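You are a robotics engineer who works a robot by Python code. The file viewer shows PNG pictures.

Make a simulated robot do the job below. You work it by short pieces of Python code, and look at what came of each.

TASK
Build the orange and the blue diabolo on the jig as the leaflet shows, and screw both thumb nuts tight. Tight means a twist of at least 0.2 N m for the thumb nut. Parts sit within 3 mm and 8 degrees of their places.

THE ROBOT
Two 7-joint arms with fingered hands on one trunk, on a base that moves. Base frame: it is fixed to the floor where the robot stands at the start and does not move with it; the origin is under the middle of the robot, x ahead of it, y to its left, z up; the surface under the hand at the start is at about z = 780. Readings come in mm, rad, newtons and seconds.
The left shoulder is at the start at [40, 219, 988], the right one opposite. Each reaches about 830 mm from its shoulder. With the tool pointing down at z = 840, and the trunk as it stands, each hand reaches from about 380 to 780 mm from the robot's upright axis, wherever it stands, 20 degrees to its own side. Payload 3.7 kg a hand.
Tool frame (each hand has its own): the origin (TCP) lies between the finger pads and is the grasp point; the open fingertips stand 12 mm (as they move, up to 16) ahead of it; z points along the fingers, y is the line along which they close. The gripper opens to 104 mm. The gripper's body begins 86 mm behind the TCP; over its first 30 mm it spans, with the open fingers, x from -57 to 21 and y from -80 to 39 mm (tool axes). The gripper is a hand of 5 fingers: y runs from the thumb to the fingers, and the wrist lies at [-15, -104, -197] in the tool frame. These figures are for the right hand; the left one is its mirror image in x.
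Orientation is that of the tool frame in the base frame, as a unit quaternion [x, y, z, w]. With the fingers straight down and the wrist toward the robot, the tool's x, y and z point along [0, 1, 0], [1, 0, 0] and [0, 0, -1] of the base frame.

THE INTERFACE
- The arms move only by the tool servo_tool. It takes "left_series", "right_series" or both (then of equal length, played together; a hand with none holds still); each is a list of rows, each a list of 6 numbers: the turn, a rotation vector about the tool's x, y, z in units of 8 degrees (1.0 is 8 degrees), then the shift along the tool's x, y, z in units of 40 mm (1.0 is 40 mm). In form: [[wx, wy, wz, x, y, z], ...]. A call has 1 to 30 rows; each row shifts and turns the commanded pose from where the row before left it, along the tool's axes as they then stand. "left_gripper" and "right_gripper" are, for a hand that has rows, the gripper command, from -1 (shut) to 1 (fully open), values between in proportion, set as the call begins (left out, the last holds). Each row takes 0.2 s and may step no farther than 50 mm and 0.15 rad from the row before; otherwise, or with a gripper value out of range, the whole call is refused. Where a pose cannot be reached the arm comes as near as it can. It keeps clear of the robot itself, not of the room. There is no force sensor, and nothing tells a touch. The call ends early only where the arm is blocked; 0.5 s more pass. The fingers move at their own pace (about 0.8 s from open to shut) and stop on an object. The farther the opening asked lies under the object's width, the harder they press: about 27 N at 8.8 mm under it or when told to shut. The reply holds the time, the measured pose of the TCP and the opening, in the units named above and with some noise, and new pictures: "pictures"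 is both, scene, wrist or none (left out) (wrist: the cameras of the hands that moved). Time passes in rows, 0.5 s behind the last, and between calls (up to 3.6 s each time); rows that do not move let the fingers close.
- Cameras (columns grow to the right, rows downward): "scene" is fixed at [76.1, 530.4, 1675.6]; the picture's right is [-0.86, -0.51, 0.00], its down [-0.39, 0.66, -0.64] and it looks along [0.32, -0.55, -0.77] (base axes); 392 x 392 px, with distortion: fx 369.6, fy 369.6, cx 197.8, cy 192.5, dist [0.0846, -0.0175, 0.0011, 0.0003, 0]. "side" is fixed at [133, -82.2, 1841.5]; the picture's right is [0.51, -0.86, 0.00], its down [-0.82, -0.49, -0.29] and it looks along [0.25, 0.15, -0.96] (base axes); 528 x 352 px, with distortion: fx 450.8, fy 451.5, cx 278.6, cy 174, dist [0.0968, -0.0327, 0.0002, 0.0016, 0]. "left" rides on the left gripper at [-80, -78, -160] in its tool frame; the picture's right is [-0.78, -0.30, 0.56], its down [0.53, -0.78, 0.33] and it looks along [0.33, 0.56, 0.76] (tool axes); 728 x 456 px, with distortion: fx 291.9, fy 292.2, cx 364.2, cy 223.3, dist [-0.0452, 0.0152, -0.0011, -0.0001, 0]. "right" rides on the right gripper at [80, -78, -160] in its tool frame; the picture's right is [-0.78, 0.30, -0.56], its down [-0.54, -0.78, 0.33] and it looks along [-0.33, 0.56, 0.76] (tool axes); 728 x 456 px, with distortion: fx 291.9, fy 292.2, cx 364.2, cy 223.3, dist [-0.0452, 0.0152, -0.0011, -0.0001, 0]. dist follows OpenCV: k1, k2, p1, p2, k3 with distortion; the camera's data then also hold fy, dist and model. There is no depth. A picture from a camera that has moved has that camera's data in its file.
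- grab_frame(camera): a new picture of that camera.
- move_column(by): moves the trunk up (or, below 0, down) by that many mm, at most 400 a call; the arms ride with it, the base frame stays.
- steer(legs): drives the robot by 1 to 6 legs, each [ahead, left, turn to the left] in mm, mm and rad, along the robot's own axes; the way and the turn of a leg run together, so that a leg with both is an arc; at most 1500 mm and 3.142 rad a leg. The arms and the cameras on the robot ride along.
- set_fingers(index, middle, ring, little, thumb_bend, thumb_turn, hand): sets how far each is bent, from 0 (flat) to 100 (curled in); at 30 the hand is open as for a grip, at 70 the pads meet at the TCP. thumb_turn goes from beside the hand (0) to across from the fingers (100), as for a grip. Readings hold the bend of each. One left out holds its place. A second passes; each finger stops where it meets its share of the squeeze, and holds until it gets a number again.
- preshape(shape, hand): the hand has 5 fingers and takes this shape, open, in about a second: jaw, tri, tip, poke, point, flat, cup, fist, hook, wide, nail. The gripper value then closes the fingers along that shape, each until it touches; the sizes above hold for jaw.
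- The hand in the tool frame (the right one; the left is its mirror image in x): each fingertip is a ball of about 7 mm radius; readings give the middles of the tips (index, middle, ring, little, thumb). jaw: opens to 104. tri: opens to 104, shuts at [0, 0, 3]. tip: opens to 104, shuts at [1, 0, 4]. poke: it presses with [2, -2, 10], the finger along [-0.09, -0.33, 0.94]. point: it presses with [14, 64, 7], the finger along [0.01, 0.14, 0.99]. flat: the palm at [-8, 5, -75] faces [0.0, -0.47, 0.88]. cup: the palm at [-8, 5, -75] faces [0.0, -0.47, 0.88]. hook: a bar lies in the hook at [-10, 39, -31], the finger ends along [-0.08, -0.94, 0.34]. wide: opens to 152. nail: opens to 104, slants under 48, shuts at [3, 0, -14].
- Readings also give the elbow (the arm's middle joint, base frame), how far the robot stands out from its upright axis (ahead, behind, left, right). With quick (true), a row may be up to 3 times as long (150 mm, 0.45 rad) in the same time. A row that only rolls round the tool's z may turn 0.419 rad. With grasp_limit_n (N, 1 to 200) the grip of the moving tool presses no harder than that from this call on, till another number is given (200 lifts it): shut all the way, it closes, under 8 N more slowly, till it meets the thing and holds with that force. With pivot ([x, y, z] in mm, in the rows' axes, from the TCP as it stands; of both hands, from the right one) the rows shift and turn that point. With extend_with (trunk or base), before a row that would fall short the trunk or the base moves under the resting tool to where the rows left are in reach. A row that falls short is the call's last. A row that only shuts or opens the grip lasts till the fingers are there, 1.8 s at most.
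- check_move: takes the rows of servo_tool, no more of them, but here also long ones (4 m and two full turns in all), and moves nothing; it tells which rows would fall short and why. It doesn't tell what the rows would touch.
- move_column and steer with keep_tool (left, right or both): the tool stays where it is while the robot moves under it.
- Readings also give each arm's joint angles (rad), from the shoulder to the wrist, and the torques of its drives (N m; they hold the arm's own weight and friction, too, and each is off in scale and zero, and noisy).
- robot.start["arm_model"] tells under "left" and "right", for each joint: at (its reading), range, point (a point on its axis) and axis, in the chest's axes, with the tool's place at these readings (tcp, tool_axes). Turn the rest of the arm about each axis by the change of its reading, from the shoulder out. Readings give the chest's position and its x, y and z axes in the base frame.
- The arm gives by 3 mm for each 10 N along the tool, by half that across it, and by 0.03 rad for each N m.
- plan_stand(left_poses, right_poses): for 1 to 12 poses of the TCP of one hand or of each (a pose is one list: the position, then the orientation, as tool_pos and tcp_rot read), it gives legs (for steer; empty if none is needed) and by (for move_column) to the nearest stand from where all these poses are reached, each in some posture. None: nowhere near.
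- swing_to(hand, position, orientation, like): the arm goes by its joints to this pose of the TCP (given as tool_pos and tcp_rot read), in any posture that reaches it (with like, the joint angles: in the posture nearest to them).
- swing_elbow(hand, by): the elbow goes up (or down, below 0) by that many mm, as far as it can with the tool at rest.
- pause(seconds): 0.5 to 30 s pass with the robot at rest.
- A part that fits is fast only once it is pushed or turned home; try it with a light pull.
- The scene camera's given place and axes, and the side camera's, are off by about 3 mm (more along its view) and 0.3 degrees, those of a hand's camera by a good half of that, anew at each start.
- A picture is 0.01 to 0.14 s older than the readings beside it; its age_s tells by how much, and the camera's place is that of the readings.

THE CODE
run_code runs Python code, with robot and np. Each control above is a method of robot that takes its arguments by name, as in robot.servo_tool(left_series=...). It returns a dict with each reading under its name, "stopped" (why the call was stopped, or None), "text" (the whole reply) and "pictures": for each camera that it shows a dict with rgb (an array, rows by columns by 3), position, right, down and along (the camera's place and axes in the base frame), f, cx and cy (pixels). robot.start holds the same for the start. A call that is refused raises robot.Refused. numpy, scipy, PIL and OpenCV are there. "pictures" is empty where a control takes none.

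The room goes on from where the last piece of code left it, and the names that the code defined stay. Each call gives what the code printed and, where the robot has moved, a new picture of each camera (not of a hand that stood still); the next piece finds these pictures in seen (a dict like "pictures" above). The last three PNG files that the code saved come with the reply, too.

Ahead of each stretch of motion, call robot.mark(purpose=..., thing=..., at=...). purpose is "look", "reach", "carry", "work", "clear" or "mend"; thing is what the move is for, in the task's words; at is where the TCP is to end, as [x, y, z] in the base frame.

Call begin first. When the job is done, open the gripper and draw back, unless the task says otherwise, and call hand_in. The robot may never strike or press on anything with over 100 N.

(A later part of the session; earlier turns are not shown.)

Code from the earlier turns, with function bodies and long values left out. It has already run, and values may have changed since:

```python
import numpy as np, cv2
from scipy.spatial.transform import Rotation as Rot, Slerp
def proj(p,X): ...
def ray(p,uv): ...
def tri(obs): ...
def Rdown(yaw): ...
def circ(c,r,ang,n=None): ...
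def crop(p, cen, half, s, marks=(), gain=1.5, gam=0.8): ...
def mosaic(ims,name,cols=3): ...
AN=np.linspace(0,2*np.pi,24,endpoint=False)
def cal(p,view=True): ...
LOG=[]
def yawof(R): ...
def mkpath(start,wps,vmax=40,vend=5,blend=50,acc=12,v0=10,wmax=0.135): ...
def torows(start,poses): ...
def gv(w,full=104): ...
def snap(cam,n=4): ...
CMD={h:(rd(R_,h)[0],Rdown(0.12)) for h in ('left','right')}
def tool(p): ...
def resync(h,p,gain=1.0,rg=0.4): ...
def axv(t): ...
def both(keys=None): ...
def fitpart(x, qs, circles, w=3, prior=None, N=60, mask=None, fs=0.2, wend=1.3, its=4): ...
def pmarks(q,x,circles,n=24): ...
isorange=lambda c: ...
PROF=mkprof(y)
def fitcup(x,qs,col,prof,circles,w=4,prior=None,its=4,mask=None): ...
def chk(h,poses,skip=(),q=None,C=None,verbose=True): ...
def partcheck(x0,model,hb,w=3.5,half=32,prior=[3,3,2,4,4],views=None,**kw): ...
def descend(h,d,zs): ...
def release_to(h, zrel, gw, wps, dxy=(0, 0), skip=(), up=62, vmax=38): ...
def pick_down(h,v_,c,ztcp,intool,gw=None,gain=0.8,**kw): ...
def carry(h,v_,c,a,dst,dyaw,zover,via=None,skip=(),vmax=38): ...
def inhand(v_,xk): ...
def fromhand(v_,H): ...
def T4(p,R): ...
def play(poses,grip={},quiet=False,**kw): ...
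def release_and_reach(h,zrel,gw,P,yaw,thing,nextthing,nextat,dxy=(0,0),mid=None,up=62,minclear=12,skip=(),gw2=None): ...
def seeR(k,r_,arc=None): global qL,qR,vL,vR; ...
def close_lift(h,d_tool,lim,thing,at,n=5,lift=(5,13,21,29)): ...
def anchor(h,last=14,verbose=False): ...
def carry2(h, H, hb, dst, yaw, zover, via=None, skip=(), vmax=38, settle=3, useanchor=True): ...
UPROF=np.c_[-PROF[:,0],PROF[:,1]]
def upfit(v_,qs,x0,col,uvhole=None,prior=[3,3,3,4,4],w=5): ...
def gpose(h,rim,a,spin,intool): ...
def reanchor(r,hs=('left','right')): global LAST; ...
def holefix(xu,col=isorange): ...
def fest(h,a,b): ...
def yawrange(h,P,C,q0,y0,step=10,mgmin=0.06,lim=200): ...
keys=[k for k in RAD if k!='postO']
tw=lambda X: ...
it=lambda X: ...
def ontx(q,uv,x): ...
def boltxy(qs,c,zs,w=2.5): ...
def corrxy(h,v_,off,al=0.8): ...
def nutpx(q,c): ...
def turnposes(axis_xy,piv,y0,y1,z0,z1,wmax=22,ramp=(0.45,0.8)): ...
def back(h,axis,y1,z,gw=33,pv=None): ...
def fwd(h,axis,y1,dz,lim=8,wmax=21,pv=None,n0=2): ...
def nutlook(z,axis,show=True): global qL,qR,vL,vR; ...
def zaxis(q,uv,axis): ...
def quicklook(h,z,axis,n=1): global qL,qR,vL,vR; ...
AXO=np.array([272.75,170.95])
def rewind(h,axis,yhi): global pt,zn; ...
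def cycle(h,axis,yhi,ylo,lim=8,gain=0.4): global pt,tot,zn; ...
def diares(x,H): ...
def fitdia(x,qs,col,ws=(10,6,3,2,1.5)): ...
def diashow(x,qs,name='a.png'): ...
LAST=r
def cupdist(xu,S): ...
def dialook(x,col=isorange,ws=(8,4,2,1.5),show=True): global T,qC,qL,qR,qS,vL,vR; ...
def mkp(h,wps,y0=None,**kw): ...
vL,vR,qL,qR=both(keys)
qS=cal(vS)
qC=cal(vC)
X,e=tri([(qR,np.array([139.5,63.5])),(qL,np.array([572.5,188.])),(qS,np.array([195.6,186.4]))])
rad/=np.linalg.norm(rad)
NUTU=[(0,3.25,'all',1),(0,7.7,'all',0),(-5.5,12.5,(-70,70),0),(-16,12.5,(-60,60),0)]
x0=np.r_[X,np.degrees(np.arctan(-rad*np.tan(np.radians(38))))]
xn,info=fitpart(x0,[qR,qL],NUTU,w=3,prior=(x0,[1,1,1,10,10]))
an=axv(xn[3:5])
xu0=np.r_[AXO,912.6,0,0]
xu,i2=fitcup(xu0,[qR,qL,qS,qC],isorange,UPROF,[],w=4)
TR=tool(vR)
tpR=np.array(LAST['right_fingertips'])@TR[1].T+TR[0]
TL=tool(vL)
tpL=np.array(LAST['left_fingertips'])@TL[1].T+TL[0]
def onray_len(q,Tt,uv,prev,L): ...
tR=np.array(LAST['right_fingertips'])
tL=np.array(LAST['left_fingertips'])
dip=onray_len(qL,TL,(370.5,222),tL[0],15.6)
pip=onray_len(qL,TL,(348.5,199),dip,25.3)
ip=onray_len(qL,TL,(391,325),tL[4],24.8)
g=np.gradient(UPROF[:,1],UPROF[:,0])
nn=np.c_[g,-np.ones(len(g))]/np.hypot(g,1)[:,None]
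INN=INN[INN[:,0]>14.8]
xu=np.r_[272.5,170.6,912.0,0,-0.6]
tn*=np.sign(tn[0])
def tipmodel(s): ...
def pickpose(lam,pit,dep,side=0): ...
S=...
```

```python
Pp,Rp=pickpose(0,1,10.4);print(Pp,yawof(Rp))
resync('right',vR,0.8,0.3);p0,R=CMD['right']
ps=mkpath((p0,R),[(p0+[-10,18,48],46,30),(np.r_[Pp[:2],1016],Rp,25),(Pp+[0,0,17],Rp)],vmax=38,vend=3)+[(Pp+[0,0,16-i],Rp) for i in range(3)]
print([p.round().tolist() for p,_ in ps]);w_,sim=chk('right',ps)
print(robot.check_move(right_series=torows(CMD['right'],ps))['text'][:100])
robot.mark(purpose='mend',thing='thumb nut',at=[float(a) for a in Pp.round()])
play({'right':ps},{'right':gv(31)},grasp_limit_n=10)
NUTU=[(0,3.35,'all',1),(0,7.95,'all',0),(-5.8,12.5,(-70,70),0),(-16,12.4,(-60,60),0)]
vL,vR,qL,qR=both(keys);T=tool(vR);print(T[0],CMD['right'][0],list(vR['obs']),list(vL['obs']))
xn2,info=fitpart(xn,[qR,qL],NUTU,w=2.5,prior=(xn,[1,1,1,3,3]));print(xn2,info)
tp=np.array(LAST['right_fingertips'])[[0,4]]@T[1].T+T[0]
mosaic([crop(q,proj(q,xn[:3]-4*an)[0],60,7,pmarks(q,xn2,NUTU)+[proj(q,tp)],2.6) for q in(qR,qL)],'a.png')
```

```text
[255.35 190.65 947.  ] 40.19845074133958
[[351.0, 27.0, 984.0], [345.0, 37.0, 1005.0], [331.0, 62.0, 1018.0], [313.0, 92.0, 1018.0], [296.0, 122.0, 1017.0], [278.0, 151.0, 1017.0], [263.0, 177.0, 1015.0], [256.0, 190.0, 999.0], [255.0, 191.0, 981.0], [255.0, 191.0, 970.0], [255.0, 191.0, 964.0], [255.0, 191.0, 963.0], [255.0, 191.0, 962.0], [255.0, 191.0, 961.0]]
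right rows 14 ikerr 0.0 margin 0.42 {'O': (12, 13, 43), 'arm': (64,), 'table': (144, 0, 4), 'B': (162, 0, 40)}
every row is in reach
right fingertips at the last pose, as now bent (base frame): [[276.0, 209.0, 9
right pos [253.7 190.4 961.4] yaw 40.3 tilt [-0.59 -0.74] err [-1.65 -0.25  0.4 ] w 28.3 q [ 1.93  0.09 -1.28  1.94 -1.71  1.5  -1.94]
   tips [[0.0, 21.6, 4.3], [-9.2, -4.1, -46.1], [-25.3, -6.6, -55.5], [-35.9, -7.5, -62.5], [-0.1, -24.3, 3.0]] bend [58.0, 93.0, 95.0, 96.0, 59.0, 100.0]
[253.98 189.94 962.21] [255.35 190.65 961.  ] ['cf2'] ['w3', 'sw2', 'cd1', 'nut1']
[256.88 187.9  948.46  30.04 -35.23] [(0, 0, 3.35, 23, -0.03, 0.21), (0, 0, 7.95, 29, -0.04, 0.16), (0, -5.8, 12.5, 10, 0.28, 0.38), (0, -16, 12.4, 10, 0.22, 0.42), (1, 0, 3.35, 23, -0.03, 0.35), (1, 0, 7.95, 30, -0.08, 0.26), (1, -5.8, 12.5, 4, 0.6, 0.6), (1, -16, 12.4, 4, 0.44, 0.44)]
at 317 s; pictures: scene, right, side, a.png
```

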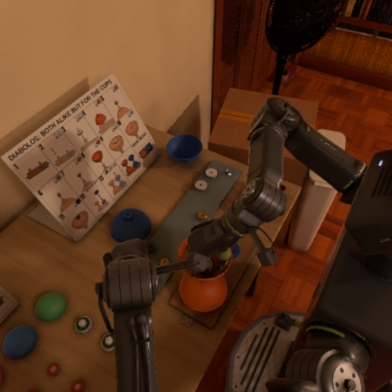

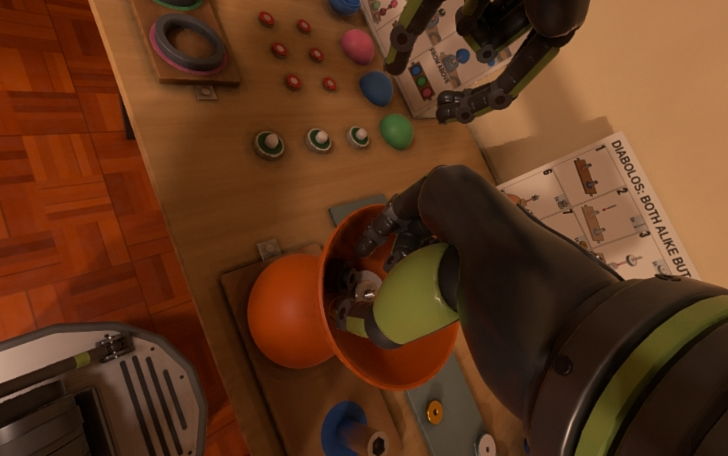

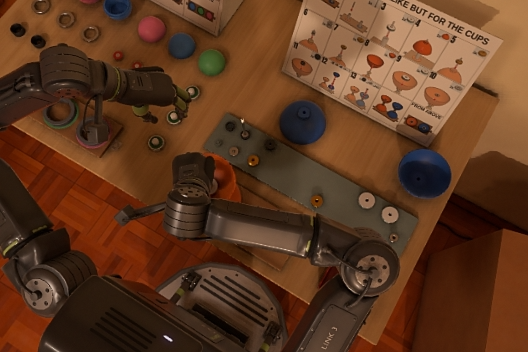

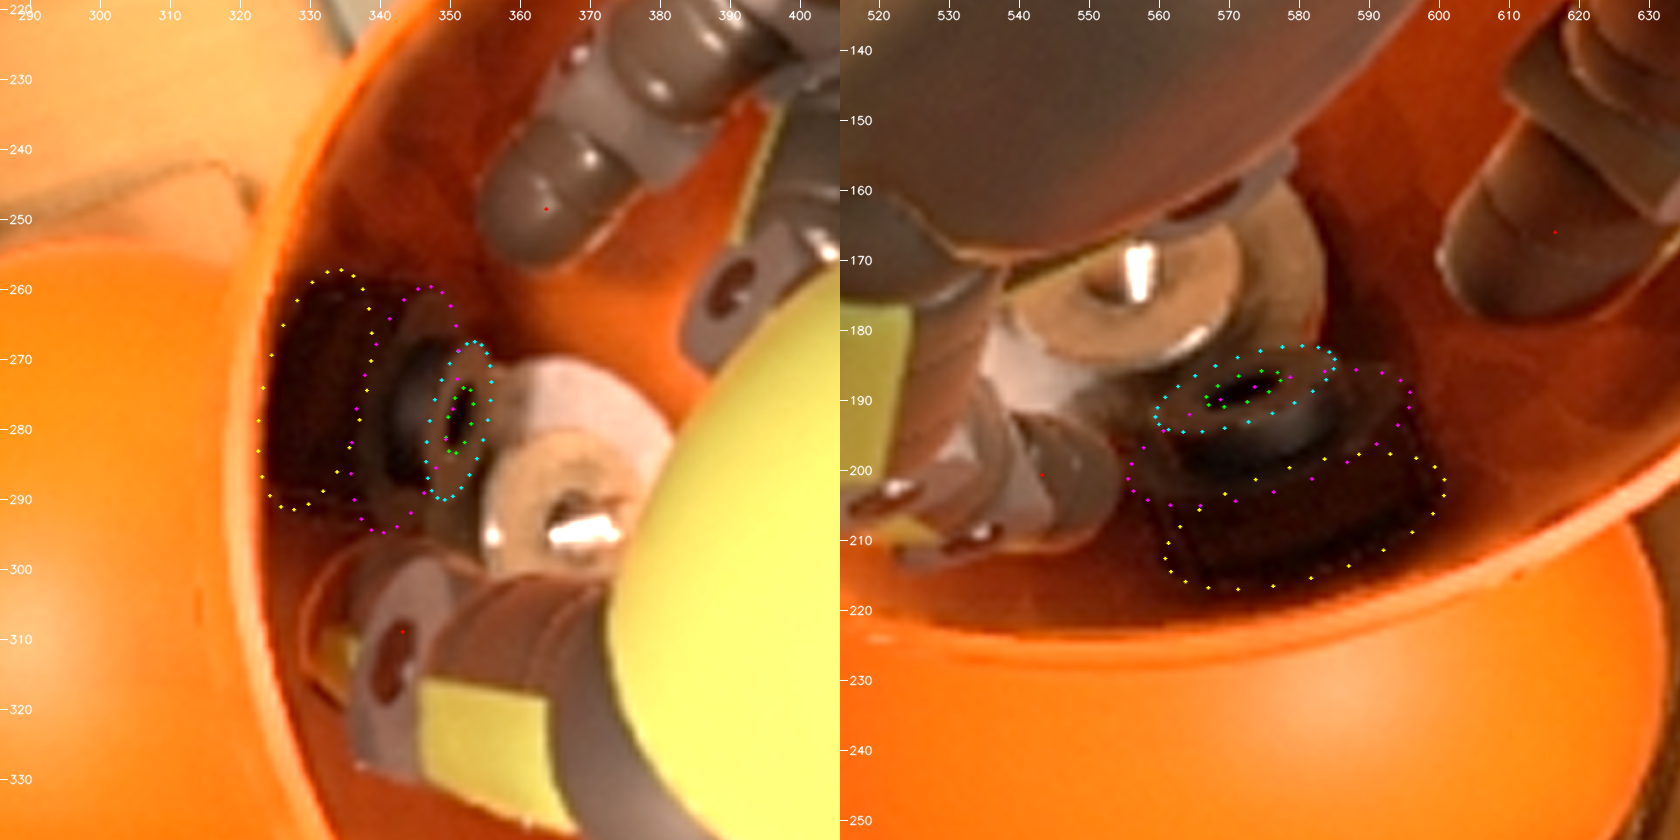

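```python
xn_old=xn.copy();xn=0.7*xn2+0.3*xn;an=axv(xn[3:5])
Pp,_=pickpose(0,1,10.4);resync('right',vR,0.5,0.3);p0,R=CMD['right'];Pa=Pp+1.8*an;print(Pp,Pa)
play({'right':[(np.r_[p0[:2]+(Pa-p0)[:2]*min(1,2*t),p0[2]+(Pa-p0)[2]*t],Rp) for t in(.2,.5,.75,.92,1)]})
vL,vR,qL,qR=both(keys);T=tool(vR);print(T[0],CMD['right'][0],list(vR['obs']),list(vL['obs']))
xn2,info=fitpart(xn2,[qR,qL],NUTU[:2],w=3,prior=(xn2,[2,2,2,2,2]));print(xn2,info)
tp=np.array(LAST['right_fingertips'])[[0,4]]@T[1].T+T[0]
def innut(x,P):
    a=axv(x[3:5]);t=tn-a*(tn@a);t/=np.linalg.norm(t);d=P-x[:3];return np.c_[d@t,d@np.cross(a,t),d@a+16]
print('tips in nut (lateral, off-axis, above face)',innut(xn2,tp))
mosaic([crop(q,proj(q,xn[:3]-4*an)[0],60,7,pmarks(q,xn2,NUTU)+[proj(q,tp)],2.6) for q in(qR,qL)],'a.png')
```

```text
[255.43 191.12 947.67] [256.2  190.19 949.01]
right pos [256.7 189.1 949.2] yaw 40.3 tilt [-0.75 -0.79] err [ 0.5  -1.09  0.19] w 28.3 q [ 1.91  0.09 -1.31  1.95 -1.74  1.48 -1.93]
   tips [[0.0, 21.6, 4.3], [-9.2, -4.1, -46.1], [-25.3, -6.6, -55.5], [-35.9, -7.5, -62.5], [-0.1, -24.3, 3.0]] bend [58.0, 93.0, 95.0, 96.0, 59.0, 100.0]
[256.93 190.28 949.73] [256.2  190.19 949.01] [] ['w3', 'cd1', 'nut1']
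[257.39 187.28 946.6   26.52 -25.42] [(0, 0, 3.35, 7, -0.36, 0.36), (0, 0, 7.95, 20, 0.08, 0.27), (1, 0, 3.35, 12, 0.87, 0.94), (1, 0, 7.95, 23, -0.04, 0.21)]
tips in nut (lateral, off-axis, above face) [[ 23.24   1.35  14.65]
 [-22.66   2.24  13.73]]
at 318 s; pictures: scene, right, side, a.png
```

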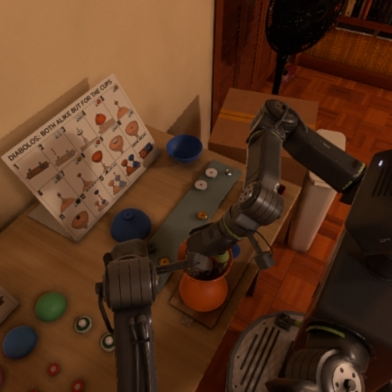

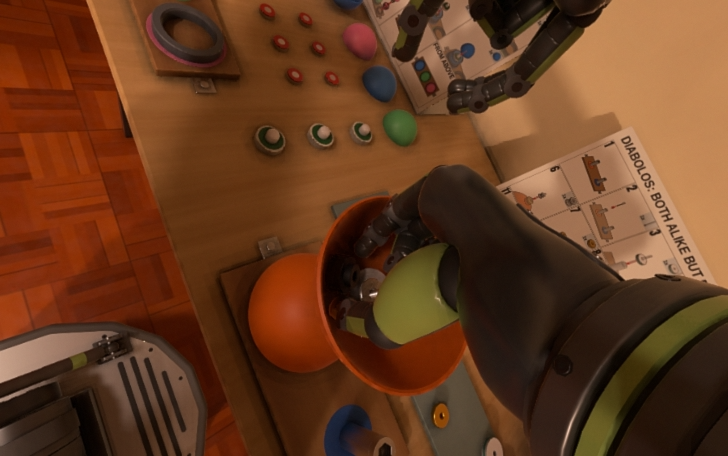

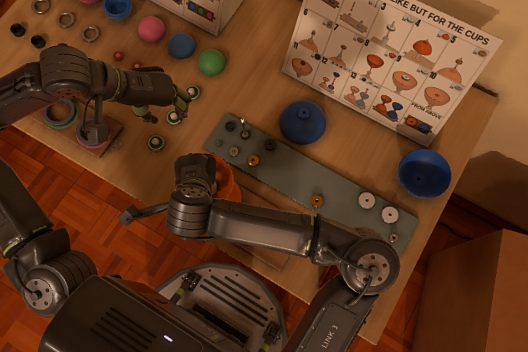

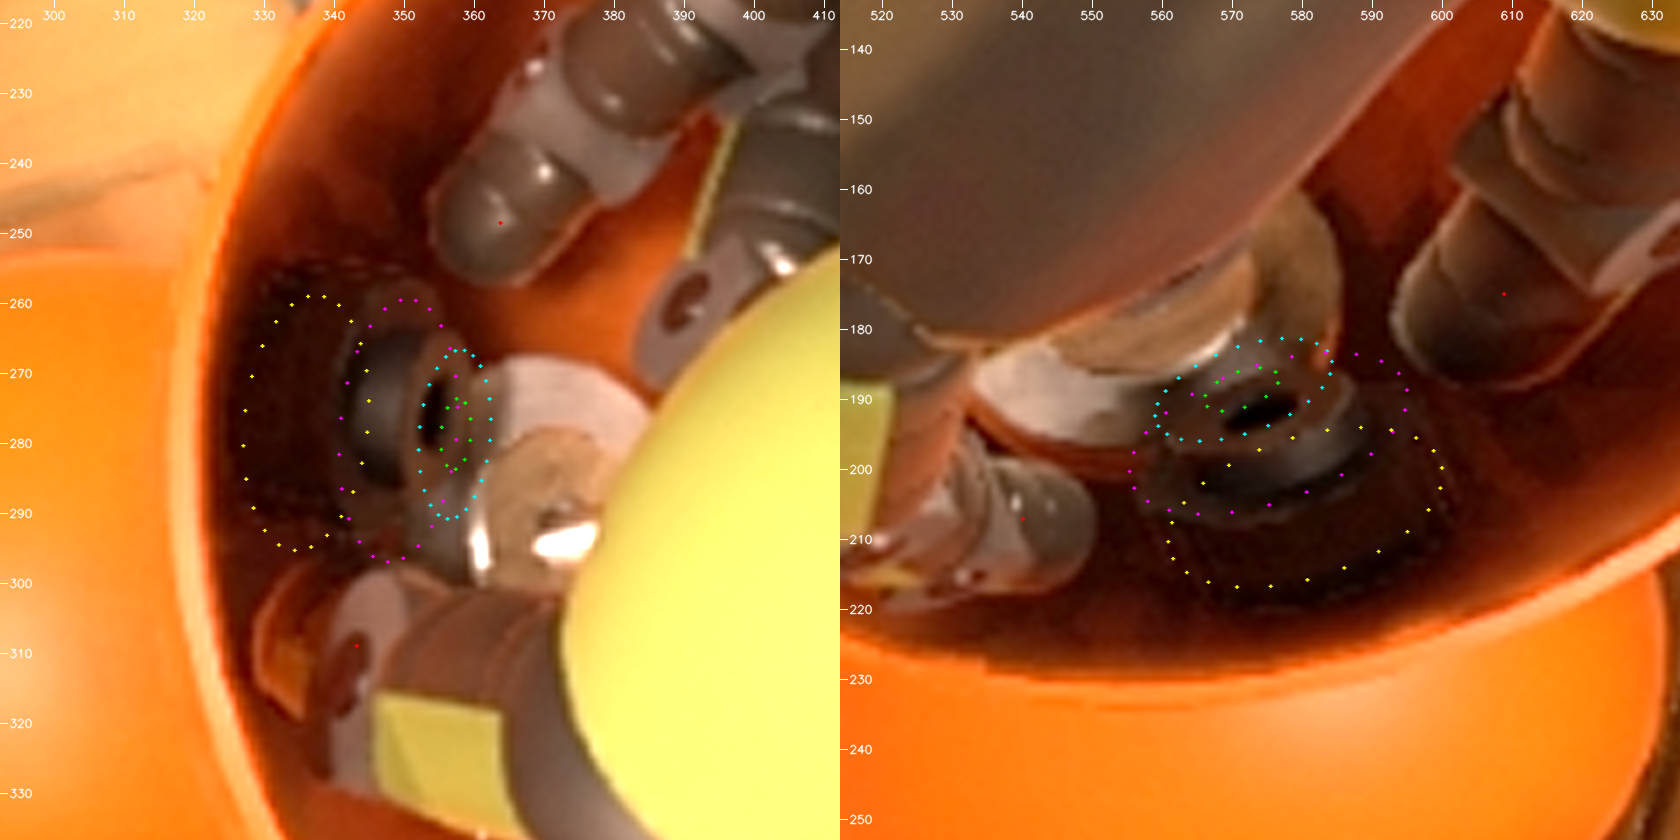

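```python
X,e=tri([(qR,np.array([353.8,275.7])),(qL,np.array([575,191.7]))]);print(X,e)
x0=np.r_[X,xn[3:5]];xn2,info=fitpart(x0,[qR,qL],NUTU,w=2,prior=(x0,[1,1,1,4,4]));print(xn2,info)
print('tips in nut (lateral, off-axis, above face)',innut(xn2,tp))
vS=snap('side',4);qS=cal(vS);vC=snap('scene',4);qC=cal(vC)
xu2,i2=fitcup(xu,[qR,qL,qS,qC],isorange,UPROF,[],w=7);print('upper',xu2,i2)
xl2,i2=fitcup(np.r_[AXO,879.2,0,0],[qR,qL,qS,qC],isorange,PROF,[],w=4);print('lower',xl2,i2)
S=tipmodel(22.9);S[:,:3]=S[:,:3]@T[1].T+T[0];print(cupdist(xu2,S)[0].round(1))
mosaic([crop(q,proj(q,xn[:3]-4*an)[0],60,7,pmarks(q,xn2,NUTU)+[proj(q,tp)],2.6) for q in(qR,qL)],'a.png')
```

```text
[254.4  190.18 948.47] [-0.05 -0.03 -0.02 -0.06]
[255.15 189.91 947.82  26.94 -33.07] [(0, 0, 3.35, 23, -0.06, 0.14), (0, 0, 7.95, 28, 0.03, 0.22), (0, -5.8, 12.5, 10, 0.37, 0.44), (0, -16, 12.4, 3, 0.46, 0.74), (1, 0, 3.35, 23, -0.29, 0.41), (1, 0, 7.95, 29, -0.06, 0.15), (1, -5.8, 12.5, 11, 0.34, 0.38), (1, -16, 12.4, 9, -0.31, 0.6)]
tips in nut (lateral, off-axis, above face) [[ 23.08  -2.35  13.8 ]
 [-22.73  -1.29  16.74]]
upper [270.76 170.44 912.08  -0.71   1.81] [(40, -0.02, 0.21), (25, -0.03, 0.19), (17, -0.13, 0.27), (16, -0.12, 0.4)]
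lower [270.23 172.93 879.7   -2.24   1.61] [(54, -0.0, 0.1), (48, -0.09, 0.09), (12, -0.44, 0.44), (59, -0.09, 0.1)]
[ 2.5  4.9  8.7  4.   6.5 16.   3.4  4.9 25.9 35.2 36.5 54.5]
at 318 s; pictures: a.png
```

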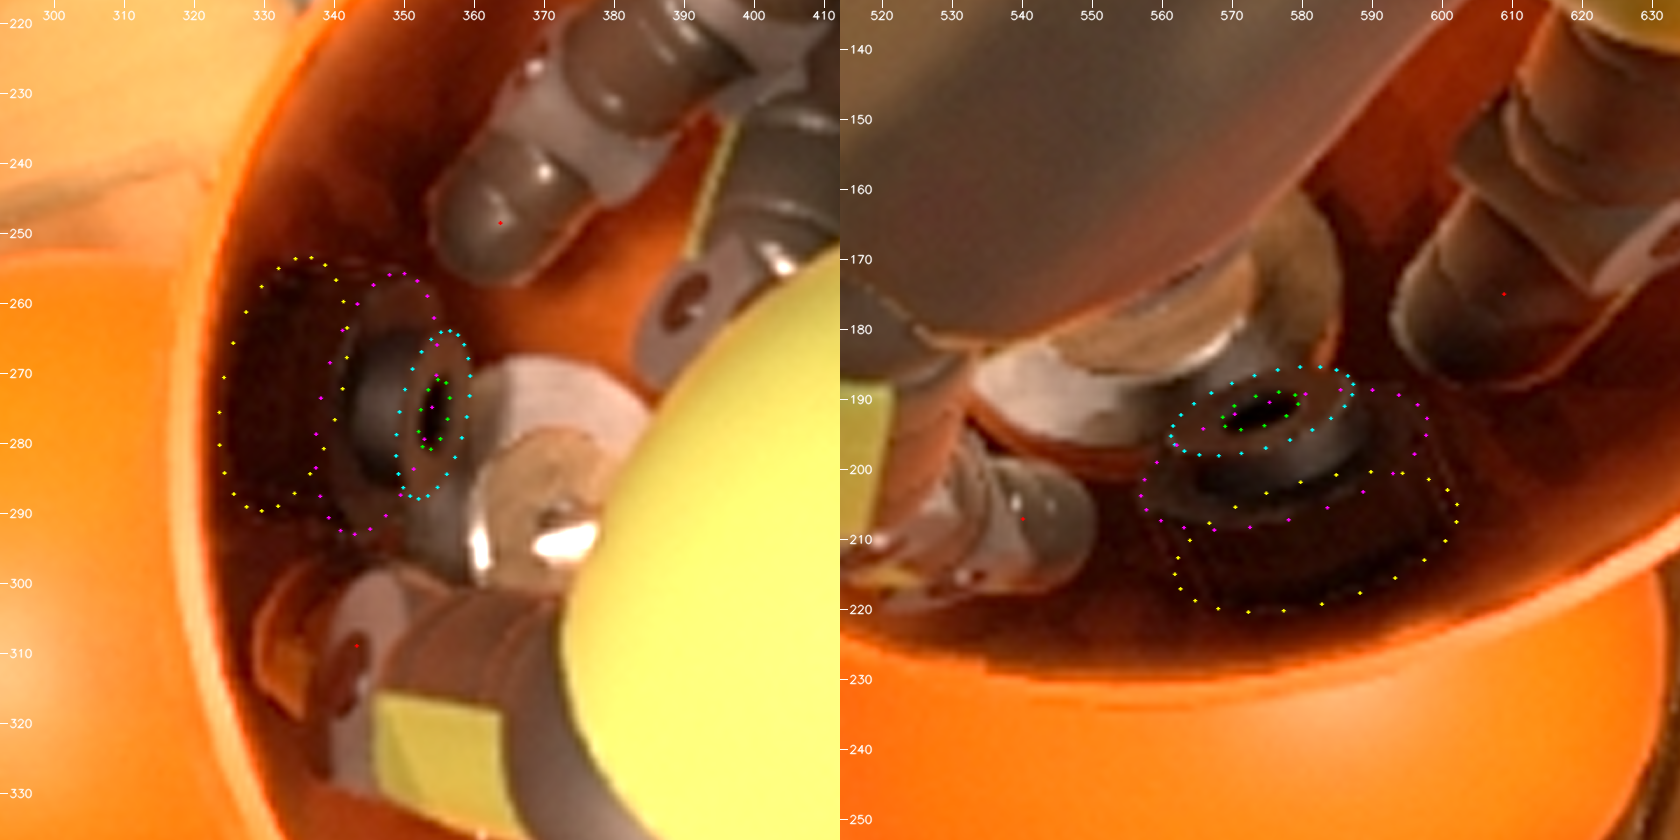

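```python
Pp,_=pickpose(0,1,17.3);p0,R=CMD['right'];d=Pp-T[0];print(d)
play({'right':[(p0+d*t,R) for t in(.4,.8,1)]},{'right':gv(23)})
def nutfit(x0,model=NUTU,w=3,show=True,h='right',sh=-4,half=50,qs=None):
    global vL,vR,qL,qR,T,tp
    vL,vR,qL,qR=both(keys);T=tool(vR if h=='right' else vL)
    x,info=fitpart(x0,[qR,qL],model,w=w,prior=(x0,[1.5,1.5,1.5,4,4]))
    tp=np.array(LAST[h+'_fingertips'])[[0,4]]@T[1].T+T[0]
    print(T[0],x,info,'\ntips in nut',innut(x,tp))
    if show: mosaic([crop(q,proj(q,x[:3]+sh*axv(x[3:5]))[0],half,420/half,pmarks(q,x,model)+[proj(q,tp)],2.6) for q in(qR,qL)],'a.png')
    return x
xn2=nutfit(xn)
```

```text
[ 1.45 -2.73  3.06]
right pos [256.2 186.9 952.2] yaw 40.3 tilt [-0.59 -0.74] err [-1.45 -0.56  0.14] w 22.0 q [ 1.91  0.1  -1.3   1.96 -1.73  1.49 -1.93]
   tips [[1.4, 15.0, 3.1], [-9.1, -3.3, -49.3], [-25.0, -6.5, -55.8], [-35.6, -7.5, -62.4], [1.3, -13.7, 2.3]] bend [65.0, 94.0, 96.0, 97.0, 63.0, 100.0]
[257.26 187.48 952.06] [256.65 188.26 945.37  33.83 -35.19] [(0, 0, 3.35, 18, -0.11, 0.32), (0, 0, 7.95, 15, 0.05, 0.63), (0, -5.8, 12.5, 11, 0.07, 0.19), (0, -16, 12.4, 5, -0.21, 0.89), (1, 0, 3.35, 23, -0.45, 0.45), (1, 0, 7.95, 25, 0.31, 0.54), (1, -5.8, 12.5, 13, 0.24, 0.63), (1, -16, 12.4, 11, 0.51, 0.56)] 
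tips in nut [[ 14.81   2.7   18.69]
 [-13.89   3.37  18.56]]
at 320 s; pictures: scene, right, side, a.png
```

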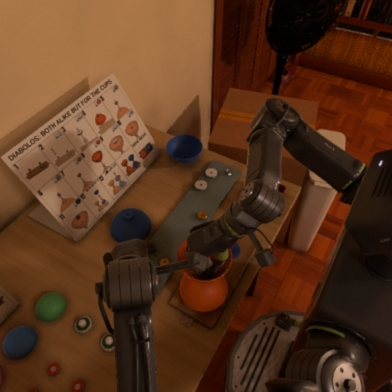

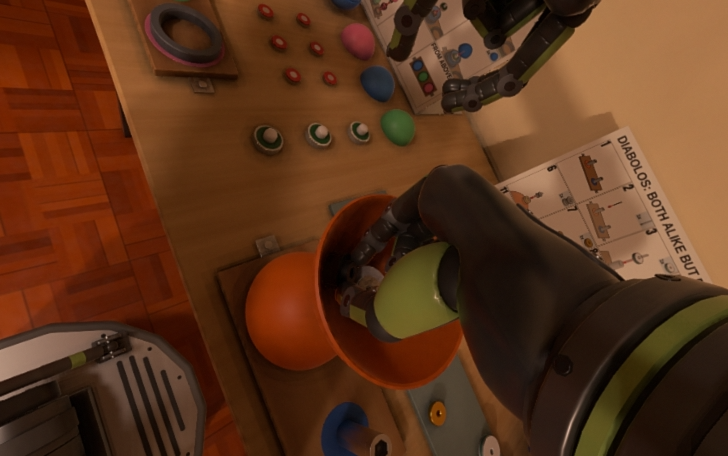

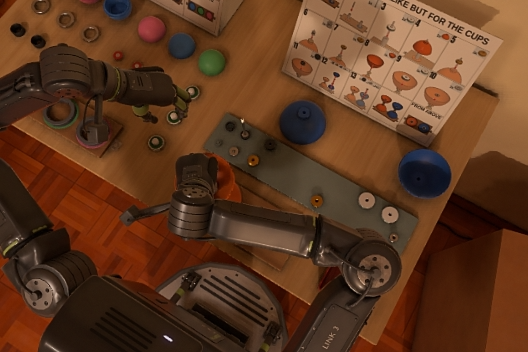

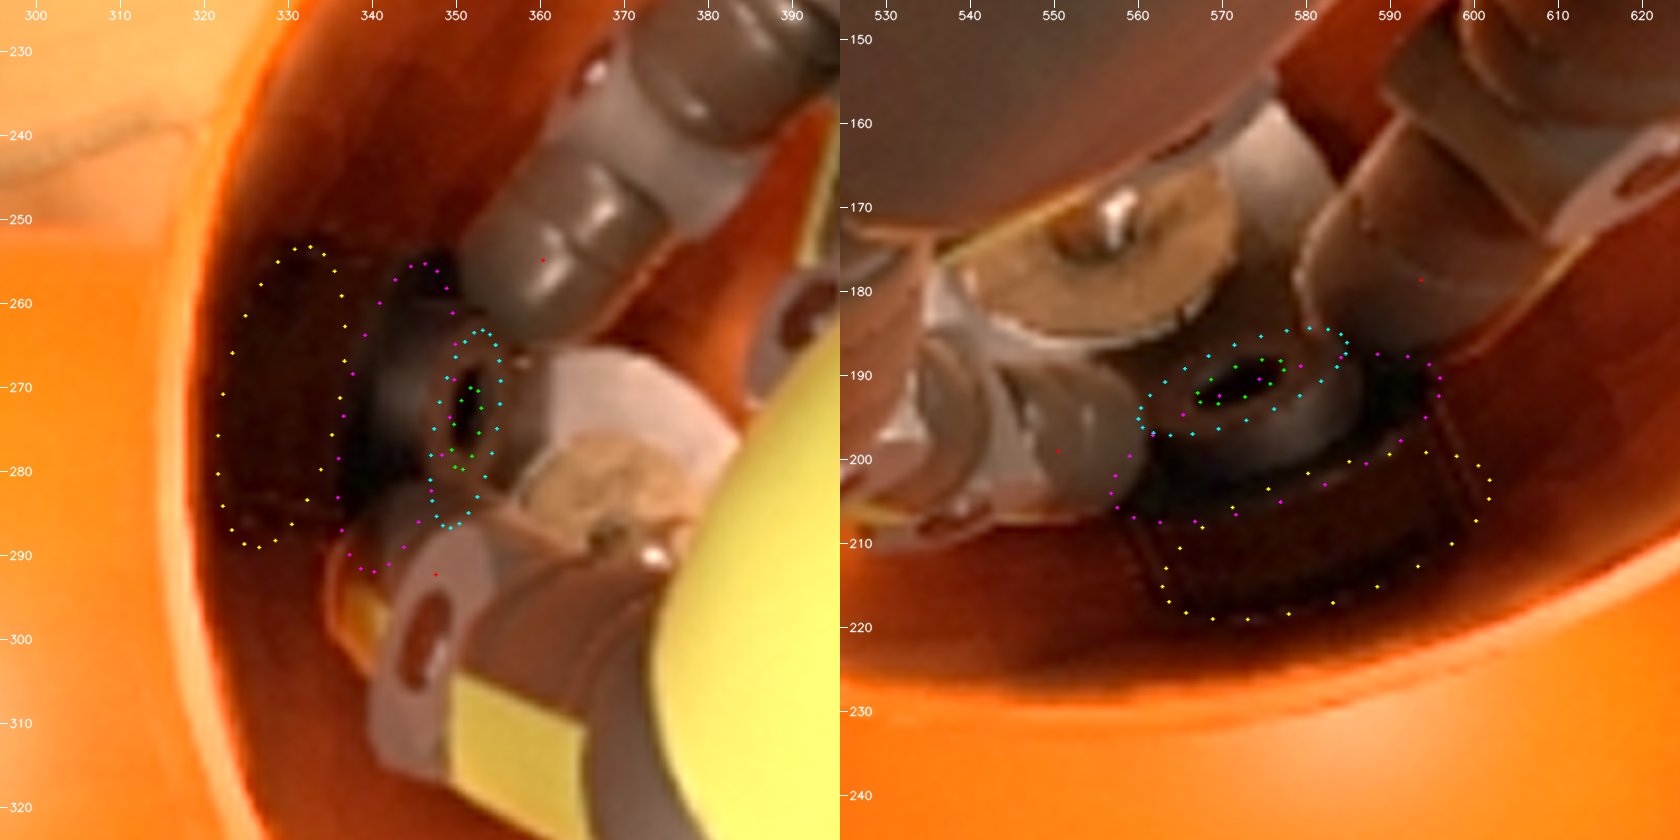

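```python
X,e=tri([(qR,np.array([351.3,272.3])),(qL,np.array([572,191.]))]);print(X,e,list(vR['obs']),list(vL['obs']))
x0=np.r_[X,xn[3:5]];xn2,info=fitpart(x0,[qR,qL],NUTU,w=1.8,prior=(x0,[.4,.4,.4,4,4]));print(xn2,info)
print('tips in nut',innut(xn2,tp))
print('up-slope dir',np.cross(axv(xn2[3:5]),tn))
def ballfit(q,c,r,arc): 
    return c
for n,uR,uL in(('index',(359.5,255.5),(547.5+3,197)),):
    X2,e=tri([(qR,np.array(uR)),(qL,np.array(uL))]);print(n,X2,e,tp[0])
mosaic([crop(q,proj(q,xn2[:3])[0],35,12,pmarks(q,xn2,NUTU)+[proj(q,tp)],3.2) for q in(qR,qL)],'a.png')
print(LAST['right_joint torques'],LOG[-2]['right_joint torques'])
```

```text
[256.27 189.74 947.58] [0.28 0.13 0.11 0.3 ] ['cf2'] ['w3', 'sw2', 'cd1', 'nut1']
[256.52 189.59 947.29  31.81 -34.83] [(0, 0, 3.35, 23, -0.48, 0.55), (0, 0, 7.95, 14, -0.19, 0.34), (0, -5.8, 12.5, 13, 0.09, 0.31), (0, -16, 12.4, 6, 0.65, 0.65), (1, 0, 3.35, 22, -0.03, 0.12), (1, 0, 7.95, 24, 0.43, 0.78), (1, -5.8, 12.5, 11, 0.44, 0.44), (1, -16, 12.4, 6, -0.03, 0.97)]
tips in nut [[ 14.12   0.54  17.75]
 [-14.58   1.19  18.28]]
up-slope dir [-0.47  0.56  0.68]
index [267.62 197.48 948.64] [0.99 0.46 0.4  1.06] [267.73 198.25 948.74]
[12.42, 1.91, 6.28, -1.76, -0.63, -0.38, -0.03] [12.32, 2.52, 6.35, -1.32, -0.66, -0.43, 0.04]
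at 320 s; pictures: a.png
```

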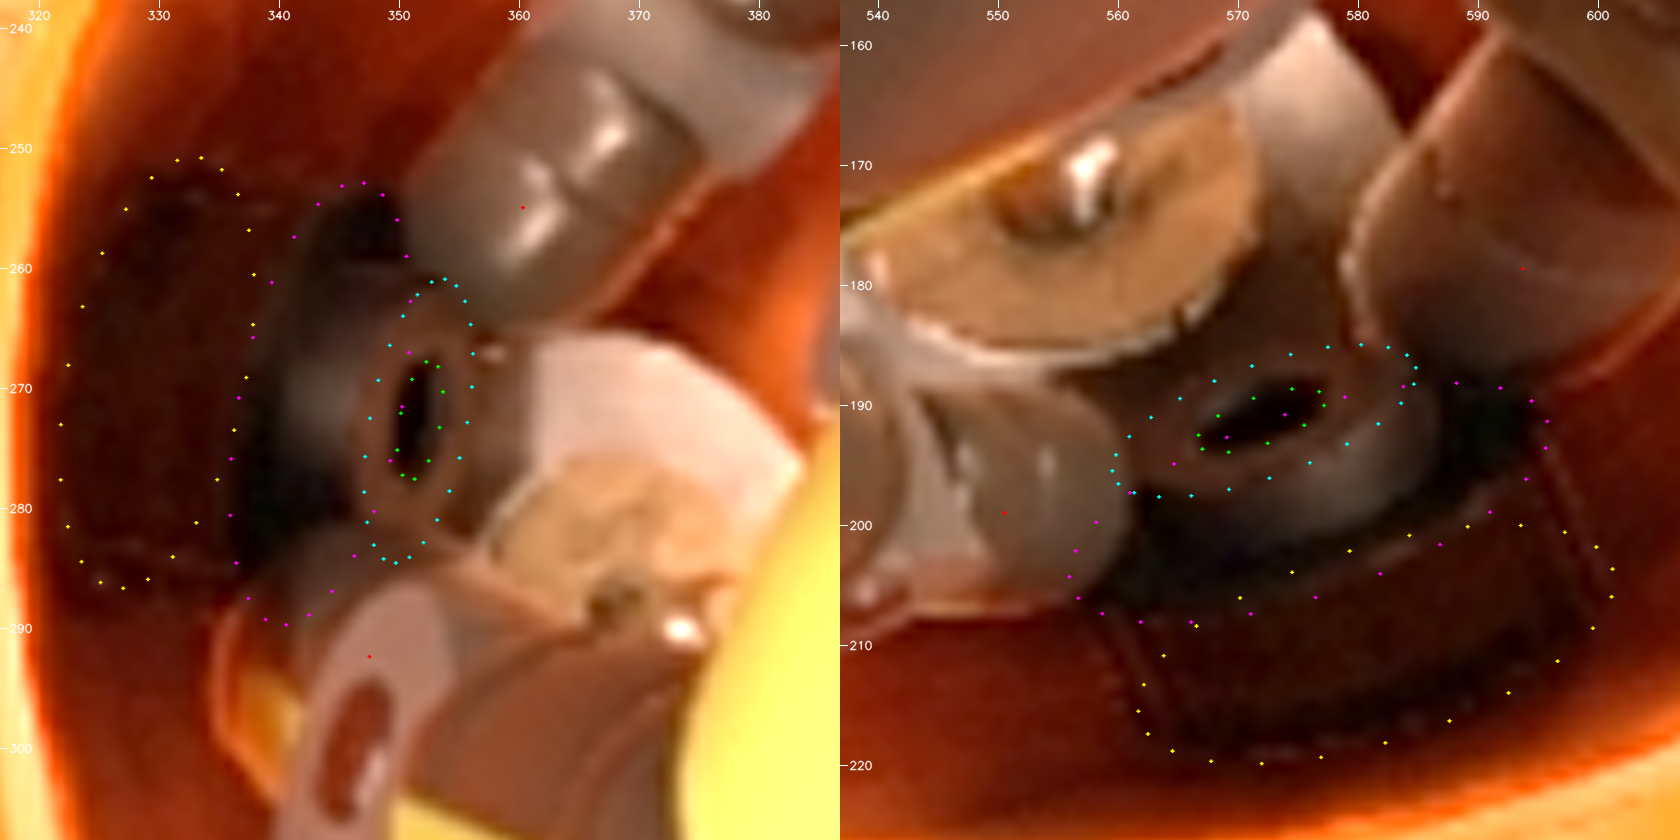

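```python
an=axv(xn2[3:5]);p0,R=CMD['right']
play({'right':[(p0,R)]*2},{'right':-1},grasp_limit_n=3)
xn3=nutfit(xn2,w=1.8,show=False);Hu=inhand(vR,xn3);print(Hu)
d=an*0.5+np.array([0,0,0.6]);d/=np.linalg.norm(d)
play({'right':[(p0+d*s,R) for s in(2,6,11,15)]})
xn4=nutfit(fromhand(vR,Hu) if False else np.r_[xn3[:3]+d*15,xn3[3:5]],w=3);print(inhand(vR,xn4))
```

```text
right pos [256.2 187.  952.1] yaw 40.3 tilt [-0.59 -0.74] err [-1.45 -0.46  0.04] w 21.5 q [ 1.91  0.1  -1.3   1.95 -1.73  1.49 -1.93]
   tips [[1.4, 15.0, 3.1], [-8.5, -3.8, -52.9], [-25.3, -6.4, -60.9], [-35.4, -6.3, -66.9], [1.3, -13.7, 2.3]] bend [65.0, 97.0, 99.0, 100.0, 63.0, 100.0]
[257.24 187.51 952.04] [256.82 189.   945.52  31.76 -31.36] [(0, 0, 3.35, 20, -0.1, 0.3), (0, 0, 7.95, 17, -0.26, 0.31), (0, -5.8, 12.5, 11, 0.16, 0.68), (0, -16, 12.4, 6, 0.01, 0.16), (1, 0, 3.35, 22, -0.09, 0.21), (1, 0, 7.95, 27, 0.13, 0.53), (1, -5.8, 12.5, 12, 0.58, 0.58), (1, -16, 12.4, 7, 0.66, 0.66)] 
tips in nut [[ 14.14   2.14  19.24]
 [-14.56   2.76  18.59]]
(array([1.42, 0.74, 6.51]), array([-0.66,  0.05, -0.75]))
right pos [260.1 182.8 966.8] yaw 40.3 tilt [-0.59 -0.74] err [-0.87 -0.93  0.59] w 6.2 q [ 1.93  0.11 -1.27  1.93 -1.7   1.5  -1.97]
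   tips [[0.6, 10.2, 3.8], [-9.2, -4.0, -46.6], [-25.3, -6.9, -55.2], [-35.8, -8.6, -62.1], [-0.6, -9.5, 3.0]] bend [67.0, 93.0, 95.0, 96.0, 68.0, 100.0]
[260.08 183.47 967.85] [262.46 183.77 955.6   34.56 -35.5 ] [(0, 0, 3.35, 13, 0.2, 0.49), (0, 0, 7.95, 11, -0.11, 0.33), (0, -5.8, 12.5, 12, 0.27, 0.41), (0, -16, 12.4, 8, -0.53, 0.56), (1, 0, 3.35, 11, 0.0, 0.56), (1, 0, 7.95, 14, 0.19, 0.25), (1, -5.8, 12.5, 14, -0.0, 0.24), (1, -16, 12.4, 10, -0.04, 0.52)] 
tips in nut [[  7.9    7.21  20.89]
 [-11.84   7.08  21.68]]
(array([-1.28,  2.21, 12.22]), array([-0.71,  0.03, -0.71]))
at 321 s; pictures: scene, right, side, a.png
```

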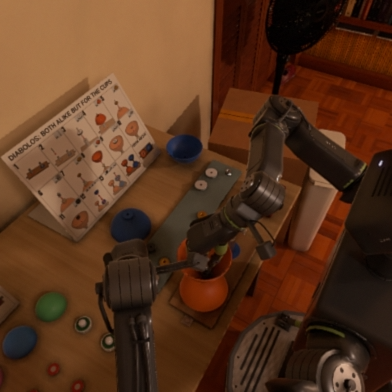

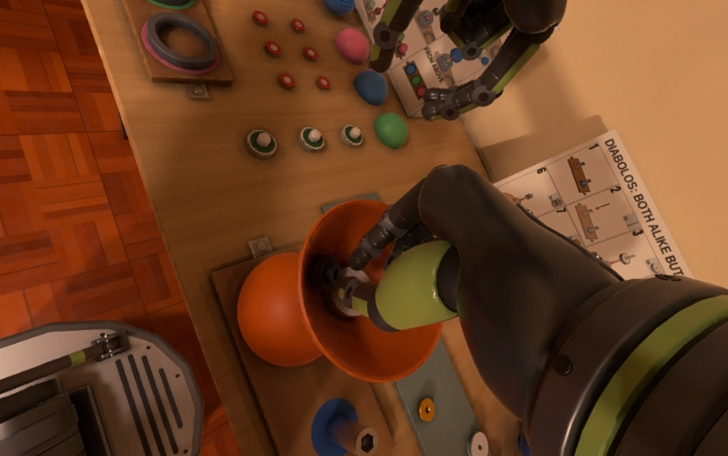

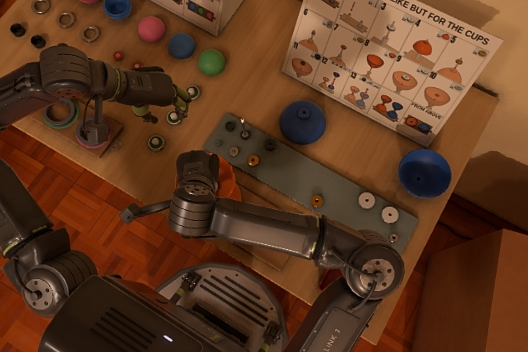

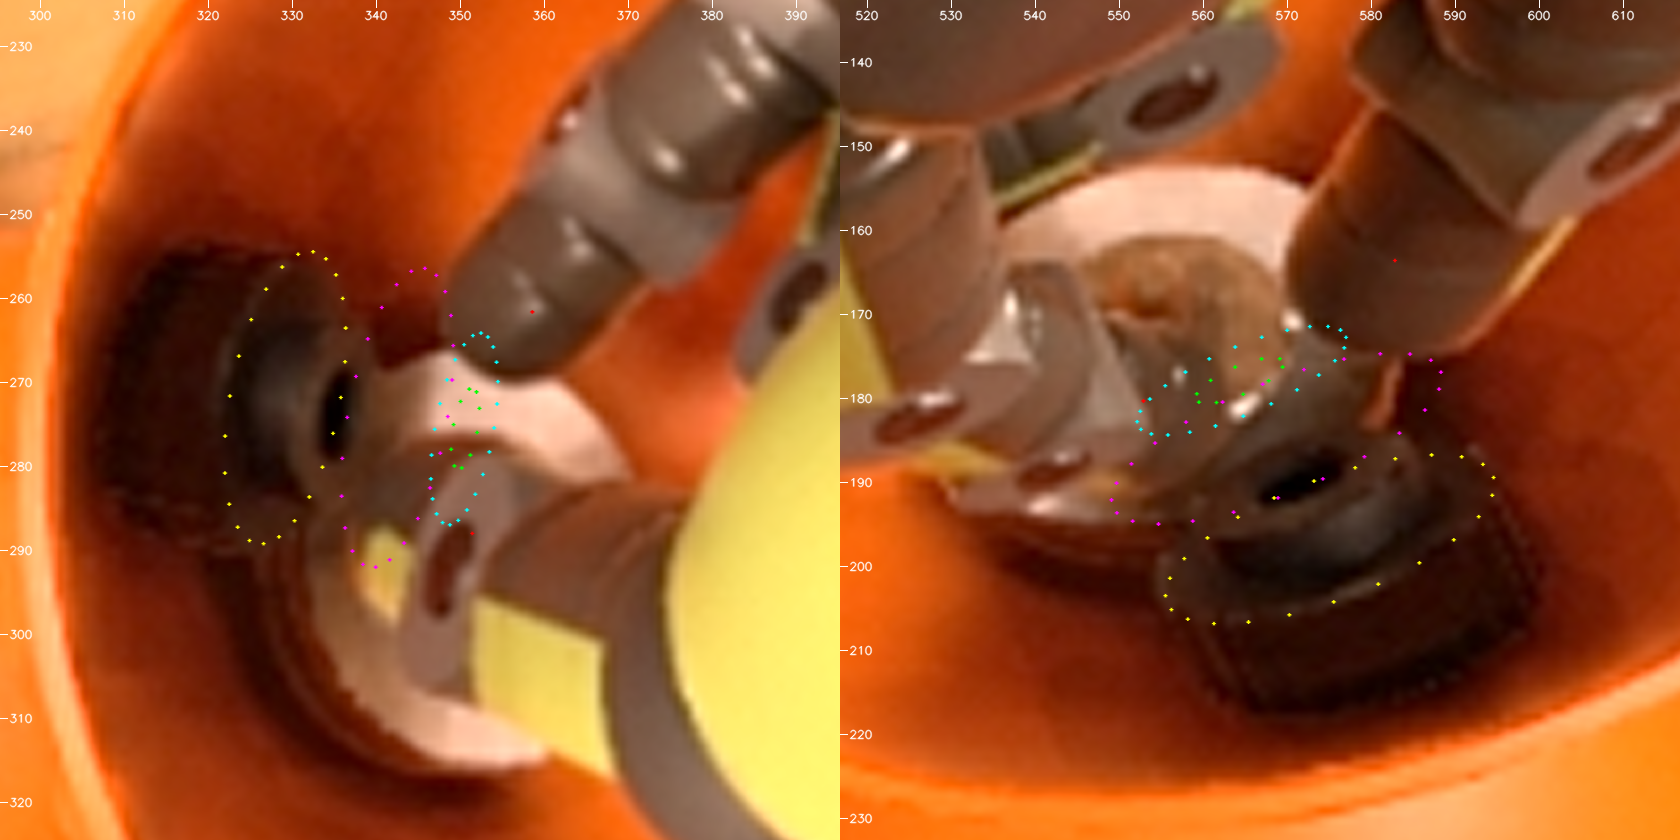

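```python
X,e=tri([(qR,np.array([335.2,274.])),(qL,np.array([571.5,189.7]))]);print(X,e)
x0=np.r_[X,xn[3:5]];xn=nutfit(x0,w=1.8);an=axv(xn[3:5])
AZ=np.arctan2(*(xn[:3]-10*an-np.r_[AXO,0])[1::-1]);er=np.array([np.cos(AZ),np.sin(AZ),0]);et=np.array([er[1],-er[0],0]);print('az',np.degrees(AZ),'axis az',np.degrees(np.arctan2(-an[1],-an[0])),'tilt',np.degrees(np.arccos(an[2])),et)
tn=et.copy()
xd0=np.r_[AXO,934.2,0,0];xdisc,info=fitpart(xd0,[qR,qL],[(0,18.9,'all',-1)],w=3,prior=(xd0,[2,2,1,2,2]));print('disc',xdisc,info)
PIV=np.r_[AXO,934.2]+19*er;print('pivot in nut',innut(xn,PIV[None]))
print(LAST['right_fingertips'],LAST['right_width'])
```

```text
[256.91 188.5  947.04] [0.51 0.19 0.23 0.48]
[260.08 183.47 967.85] [257.13 188.35 946.85  34.57 -35.33] [(0, 0, 3.35, 19, -0.35, 0.82), (0, 0, 7.95, 16, 0.11, 0.39), (0, -5.8, 12.5, 13, 0.11, 0.44), (0, -16, 12.4, 12, -0.1, 0.35), (1, 0, 3.35, 19, -0.04, 0.15), (1, 0, 7.95, 27, -0.09, 0.57), (1, -5.8, 12.5, 15, 0.04, 0.12), (1, -16, 12.4, 10, 0.99, 0.99)] 
tips in nut [[  8.47   8.41  32.07]
 [-11.27   8.27  32.82]]
az 132.44122945677208 axis az 134.18964001870737 tilt 44.672104751599164 [0.74 0.67 0.  ]
disc [272.59 171.34 935.21   1.25   0.53] [(0, 0, 18.9, 55, 0.08, 0.16), (1, 0, 18.9, 43, -0.04, 0.54)]
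pivot in nut [[ -0.09 -12.01  10.08]]
[[0.6, 10.2, 3.8], [-9.2, -4.0, -46.6], [-25.3, -6.9, -55.2], [-35.8, -8.6, -62.1], [-0.6, -9.5, 3.0]] 6.2
at 321 s; pictures: a.png
```

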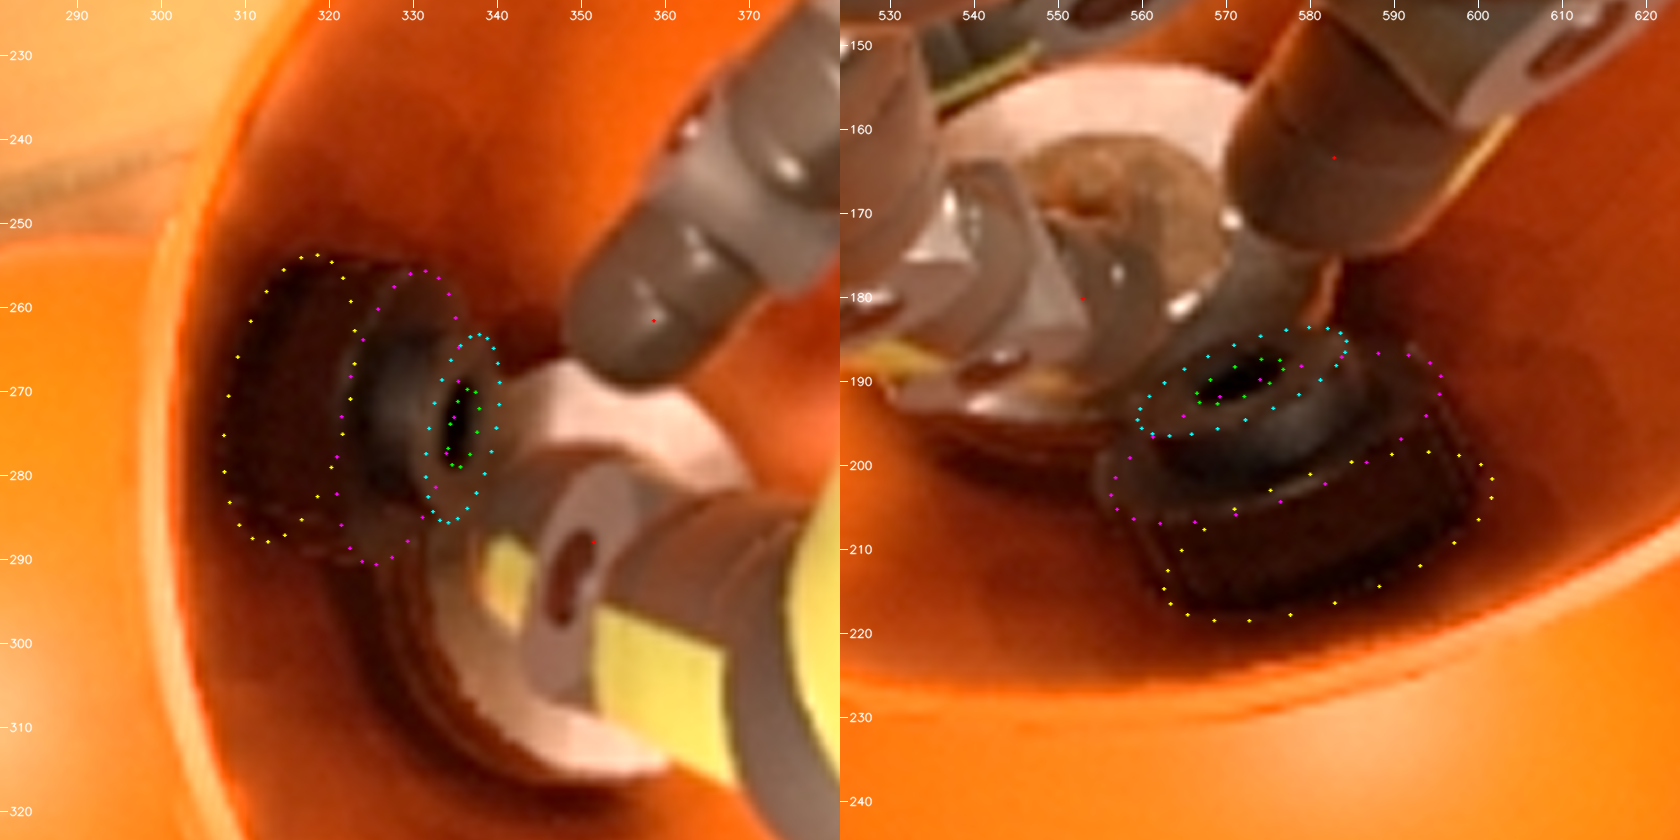

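```python
an=np.array([-er[0]*np.sin(np.radians(43)),-er[1]*np.sin(np.radians(43)),np.cos(np.radians(43))]);eu=np.cross(an,et);eu*=np.sign(eu[2])
resync('right',vR,0.7,0.3);p0,_=CMD['right'];Rt=Rdown(np.degrees(np.arctan2(et[1],et[0])))@Rot.from_rotvec([np.radians(1.5),0,0]).as_matrix()
MO=np.array([0,0.0,3.4])
nf=lambda off,h:xn[:3]+(h-16)*an+off*eu
PIV=nf(-12.5,10);print(PIV,np.linalg.norm(PIV[:2]-AXO))
arc=lambda el,r:PIV+r*(er*np.cos(np.radians(el))+np.array([0,0,1.])*np.sin(np.radians(el)))
Ms=[nf(14,29),nf(20.5,23),nf(22,18),nf(19.5,14.5),nf(16.5,12.8),nf(15.3,12.8),arc(53,27.6),arc(58,27.5),arc(63,27.3)]
for m in Ms: print(m.round(1),round(np.linalg.norm(m[:2]-AXO),1))
play({'right':[(m-Rt@MO,Rt) for m in Ms]})
vL,vR,qL,qR=both(keys);T=tool(vR);tp=np.array(LAST['right_fingertips'])[[0,4]]@T[1].T+T[0];print(T[0],CMD['right'][0],tp,LAST['right_joint torques'])
vS=snap('side',4);qS=cal(vS);vC=snap('scene',4);qC=cal(vC)
mosaic([crop(q,proj(q,xn[:3])[0],h_,420/h_,[proj(q,tp)],2.8) for q,h_ in((qR,55),(qL,50),(qS,25),(qC,25))],'a.png',cols=2)
```

```text
[260.53 184.63 933.94] 18.33964367800247
[256.2 189.4 965.9] 24.8
[250.2 195.9 966. ] 33.6
[247.2 199.2 963.3] 38.1
[246.8 199.6 959.1] 38.7
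[247.5 198.9 955.8] 37.6
[248.1 198.2 954.9] 36.8
[249.3 196.9 956. ] 34.9
[250.7 195.4 957.3] 32.9
[252.2 193.8 958.3] 30.7
right pos [250.7 194.6 961.2] yaw 42.4 tilt [-0.99 -0.82] err [-1.53  0.77 -0.46] w 0.0 q [ 1.93  0.07 -1.28  1.92 -1.7   1.49 -1.97]
   tips [[2.4, 3.7, 4.2], [-8.4, -3.7, -52.8], [-25.2, -5.3, -61.3], [-36.8, -6.4, -65.8], [0.6, -4.2, 2.7]] bend [70.0, 97.0, 99.0, 100.0, 70.0, 100.0]
[251.76 195.39 962.76] [252.23 193.83 961.66] [[252.79 199.59 958.47]
 [248.21 192.95 960.17]] [11.36, 2.46, 5.31, -1.66, -0.47, -0.04, -0.12]
at 324 s; pictures: scene, right, side, a.png
```

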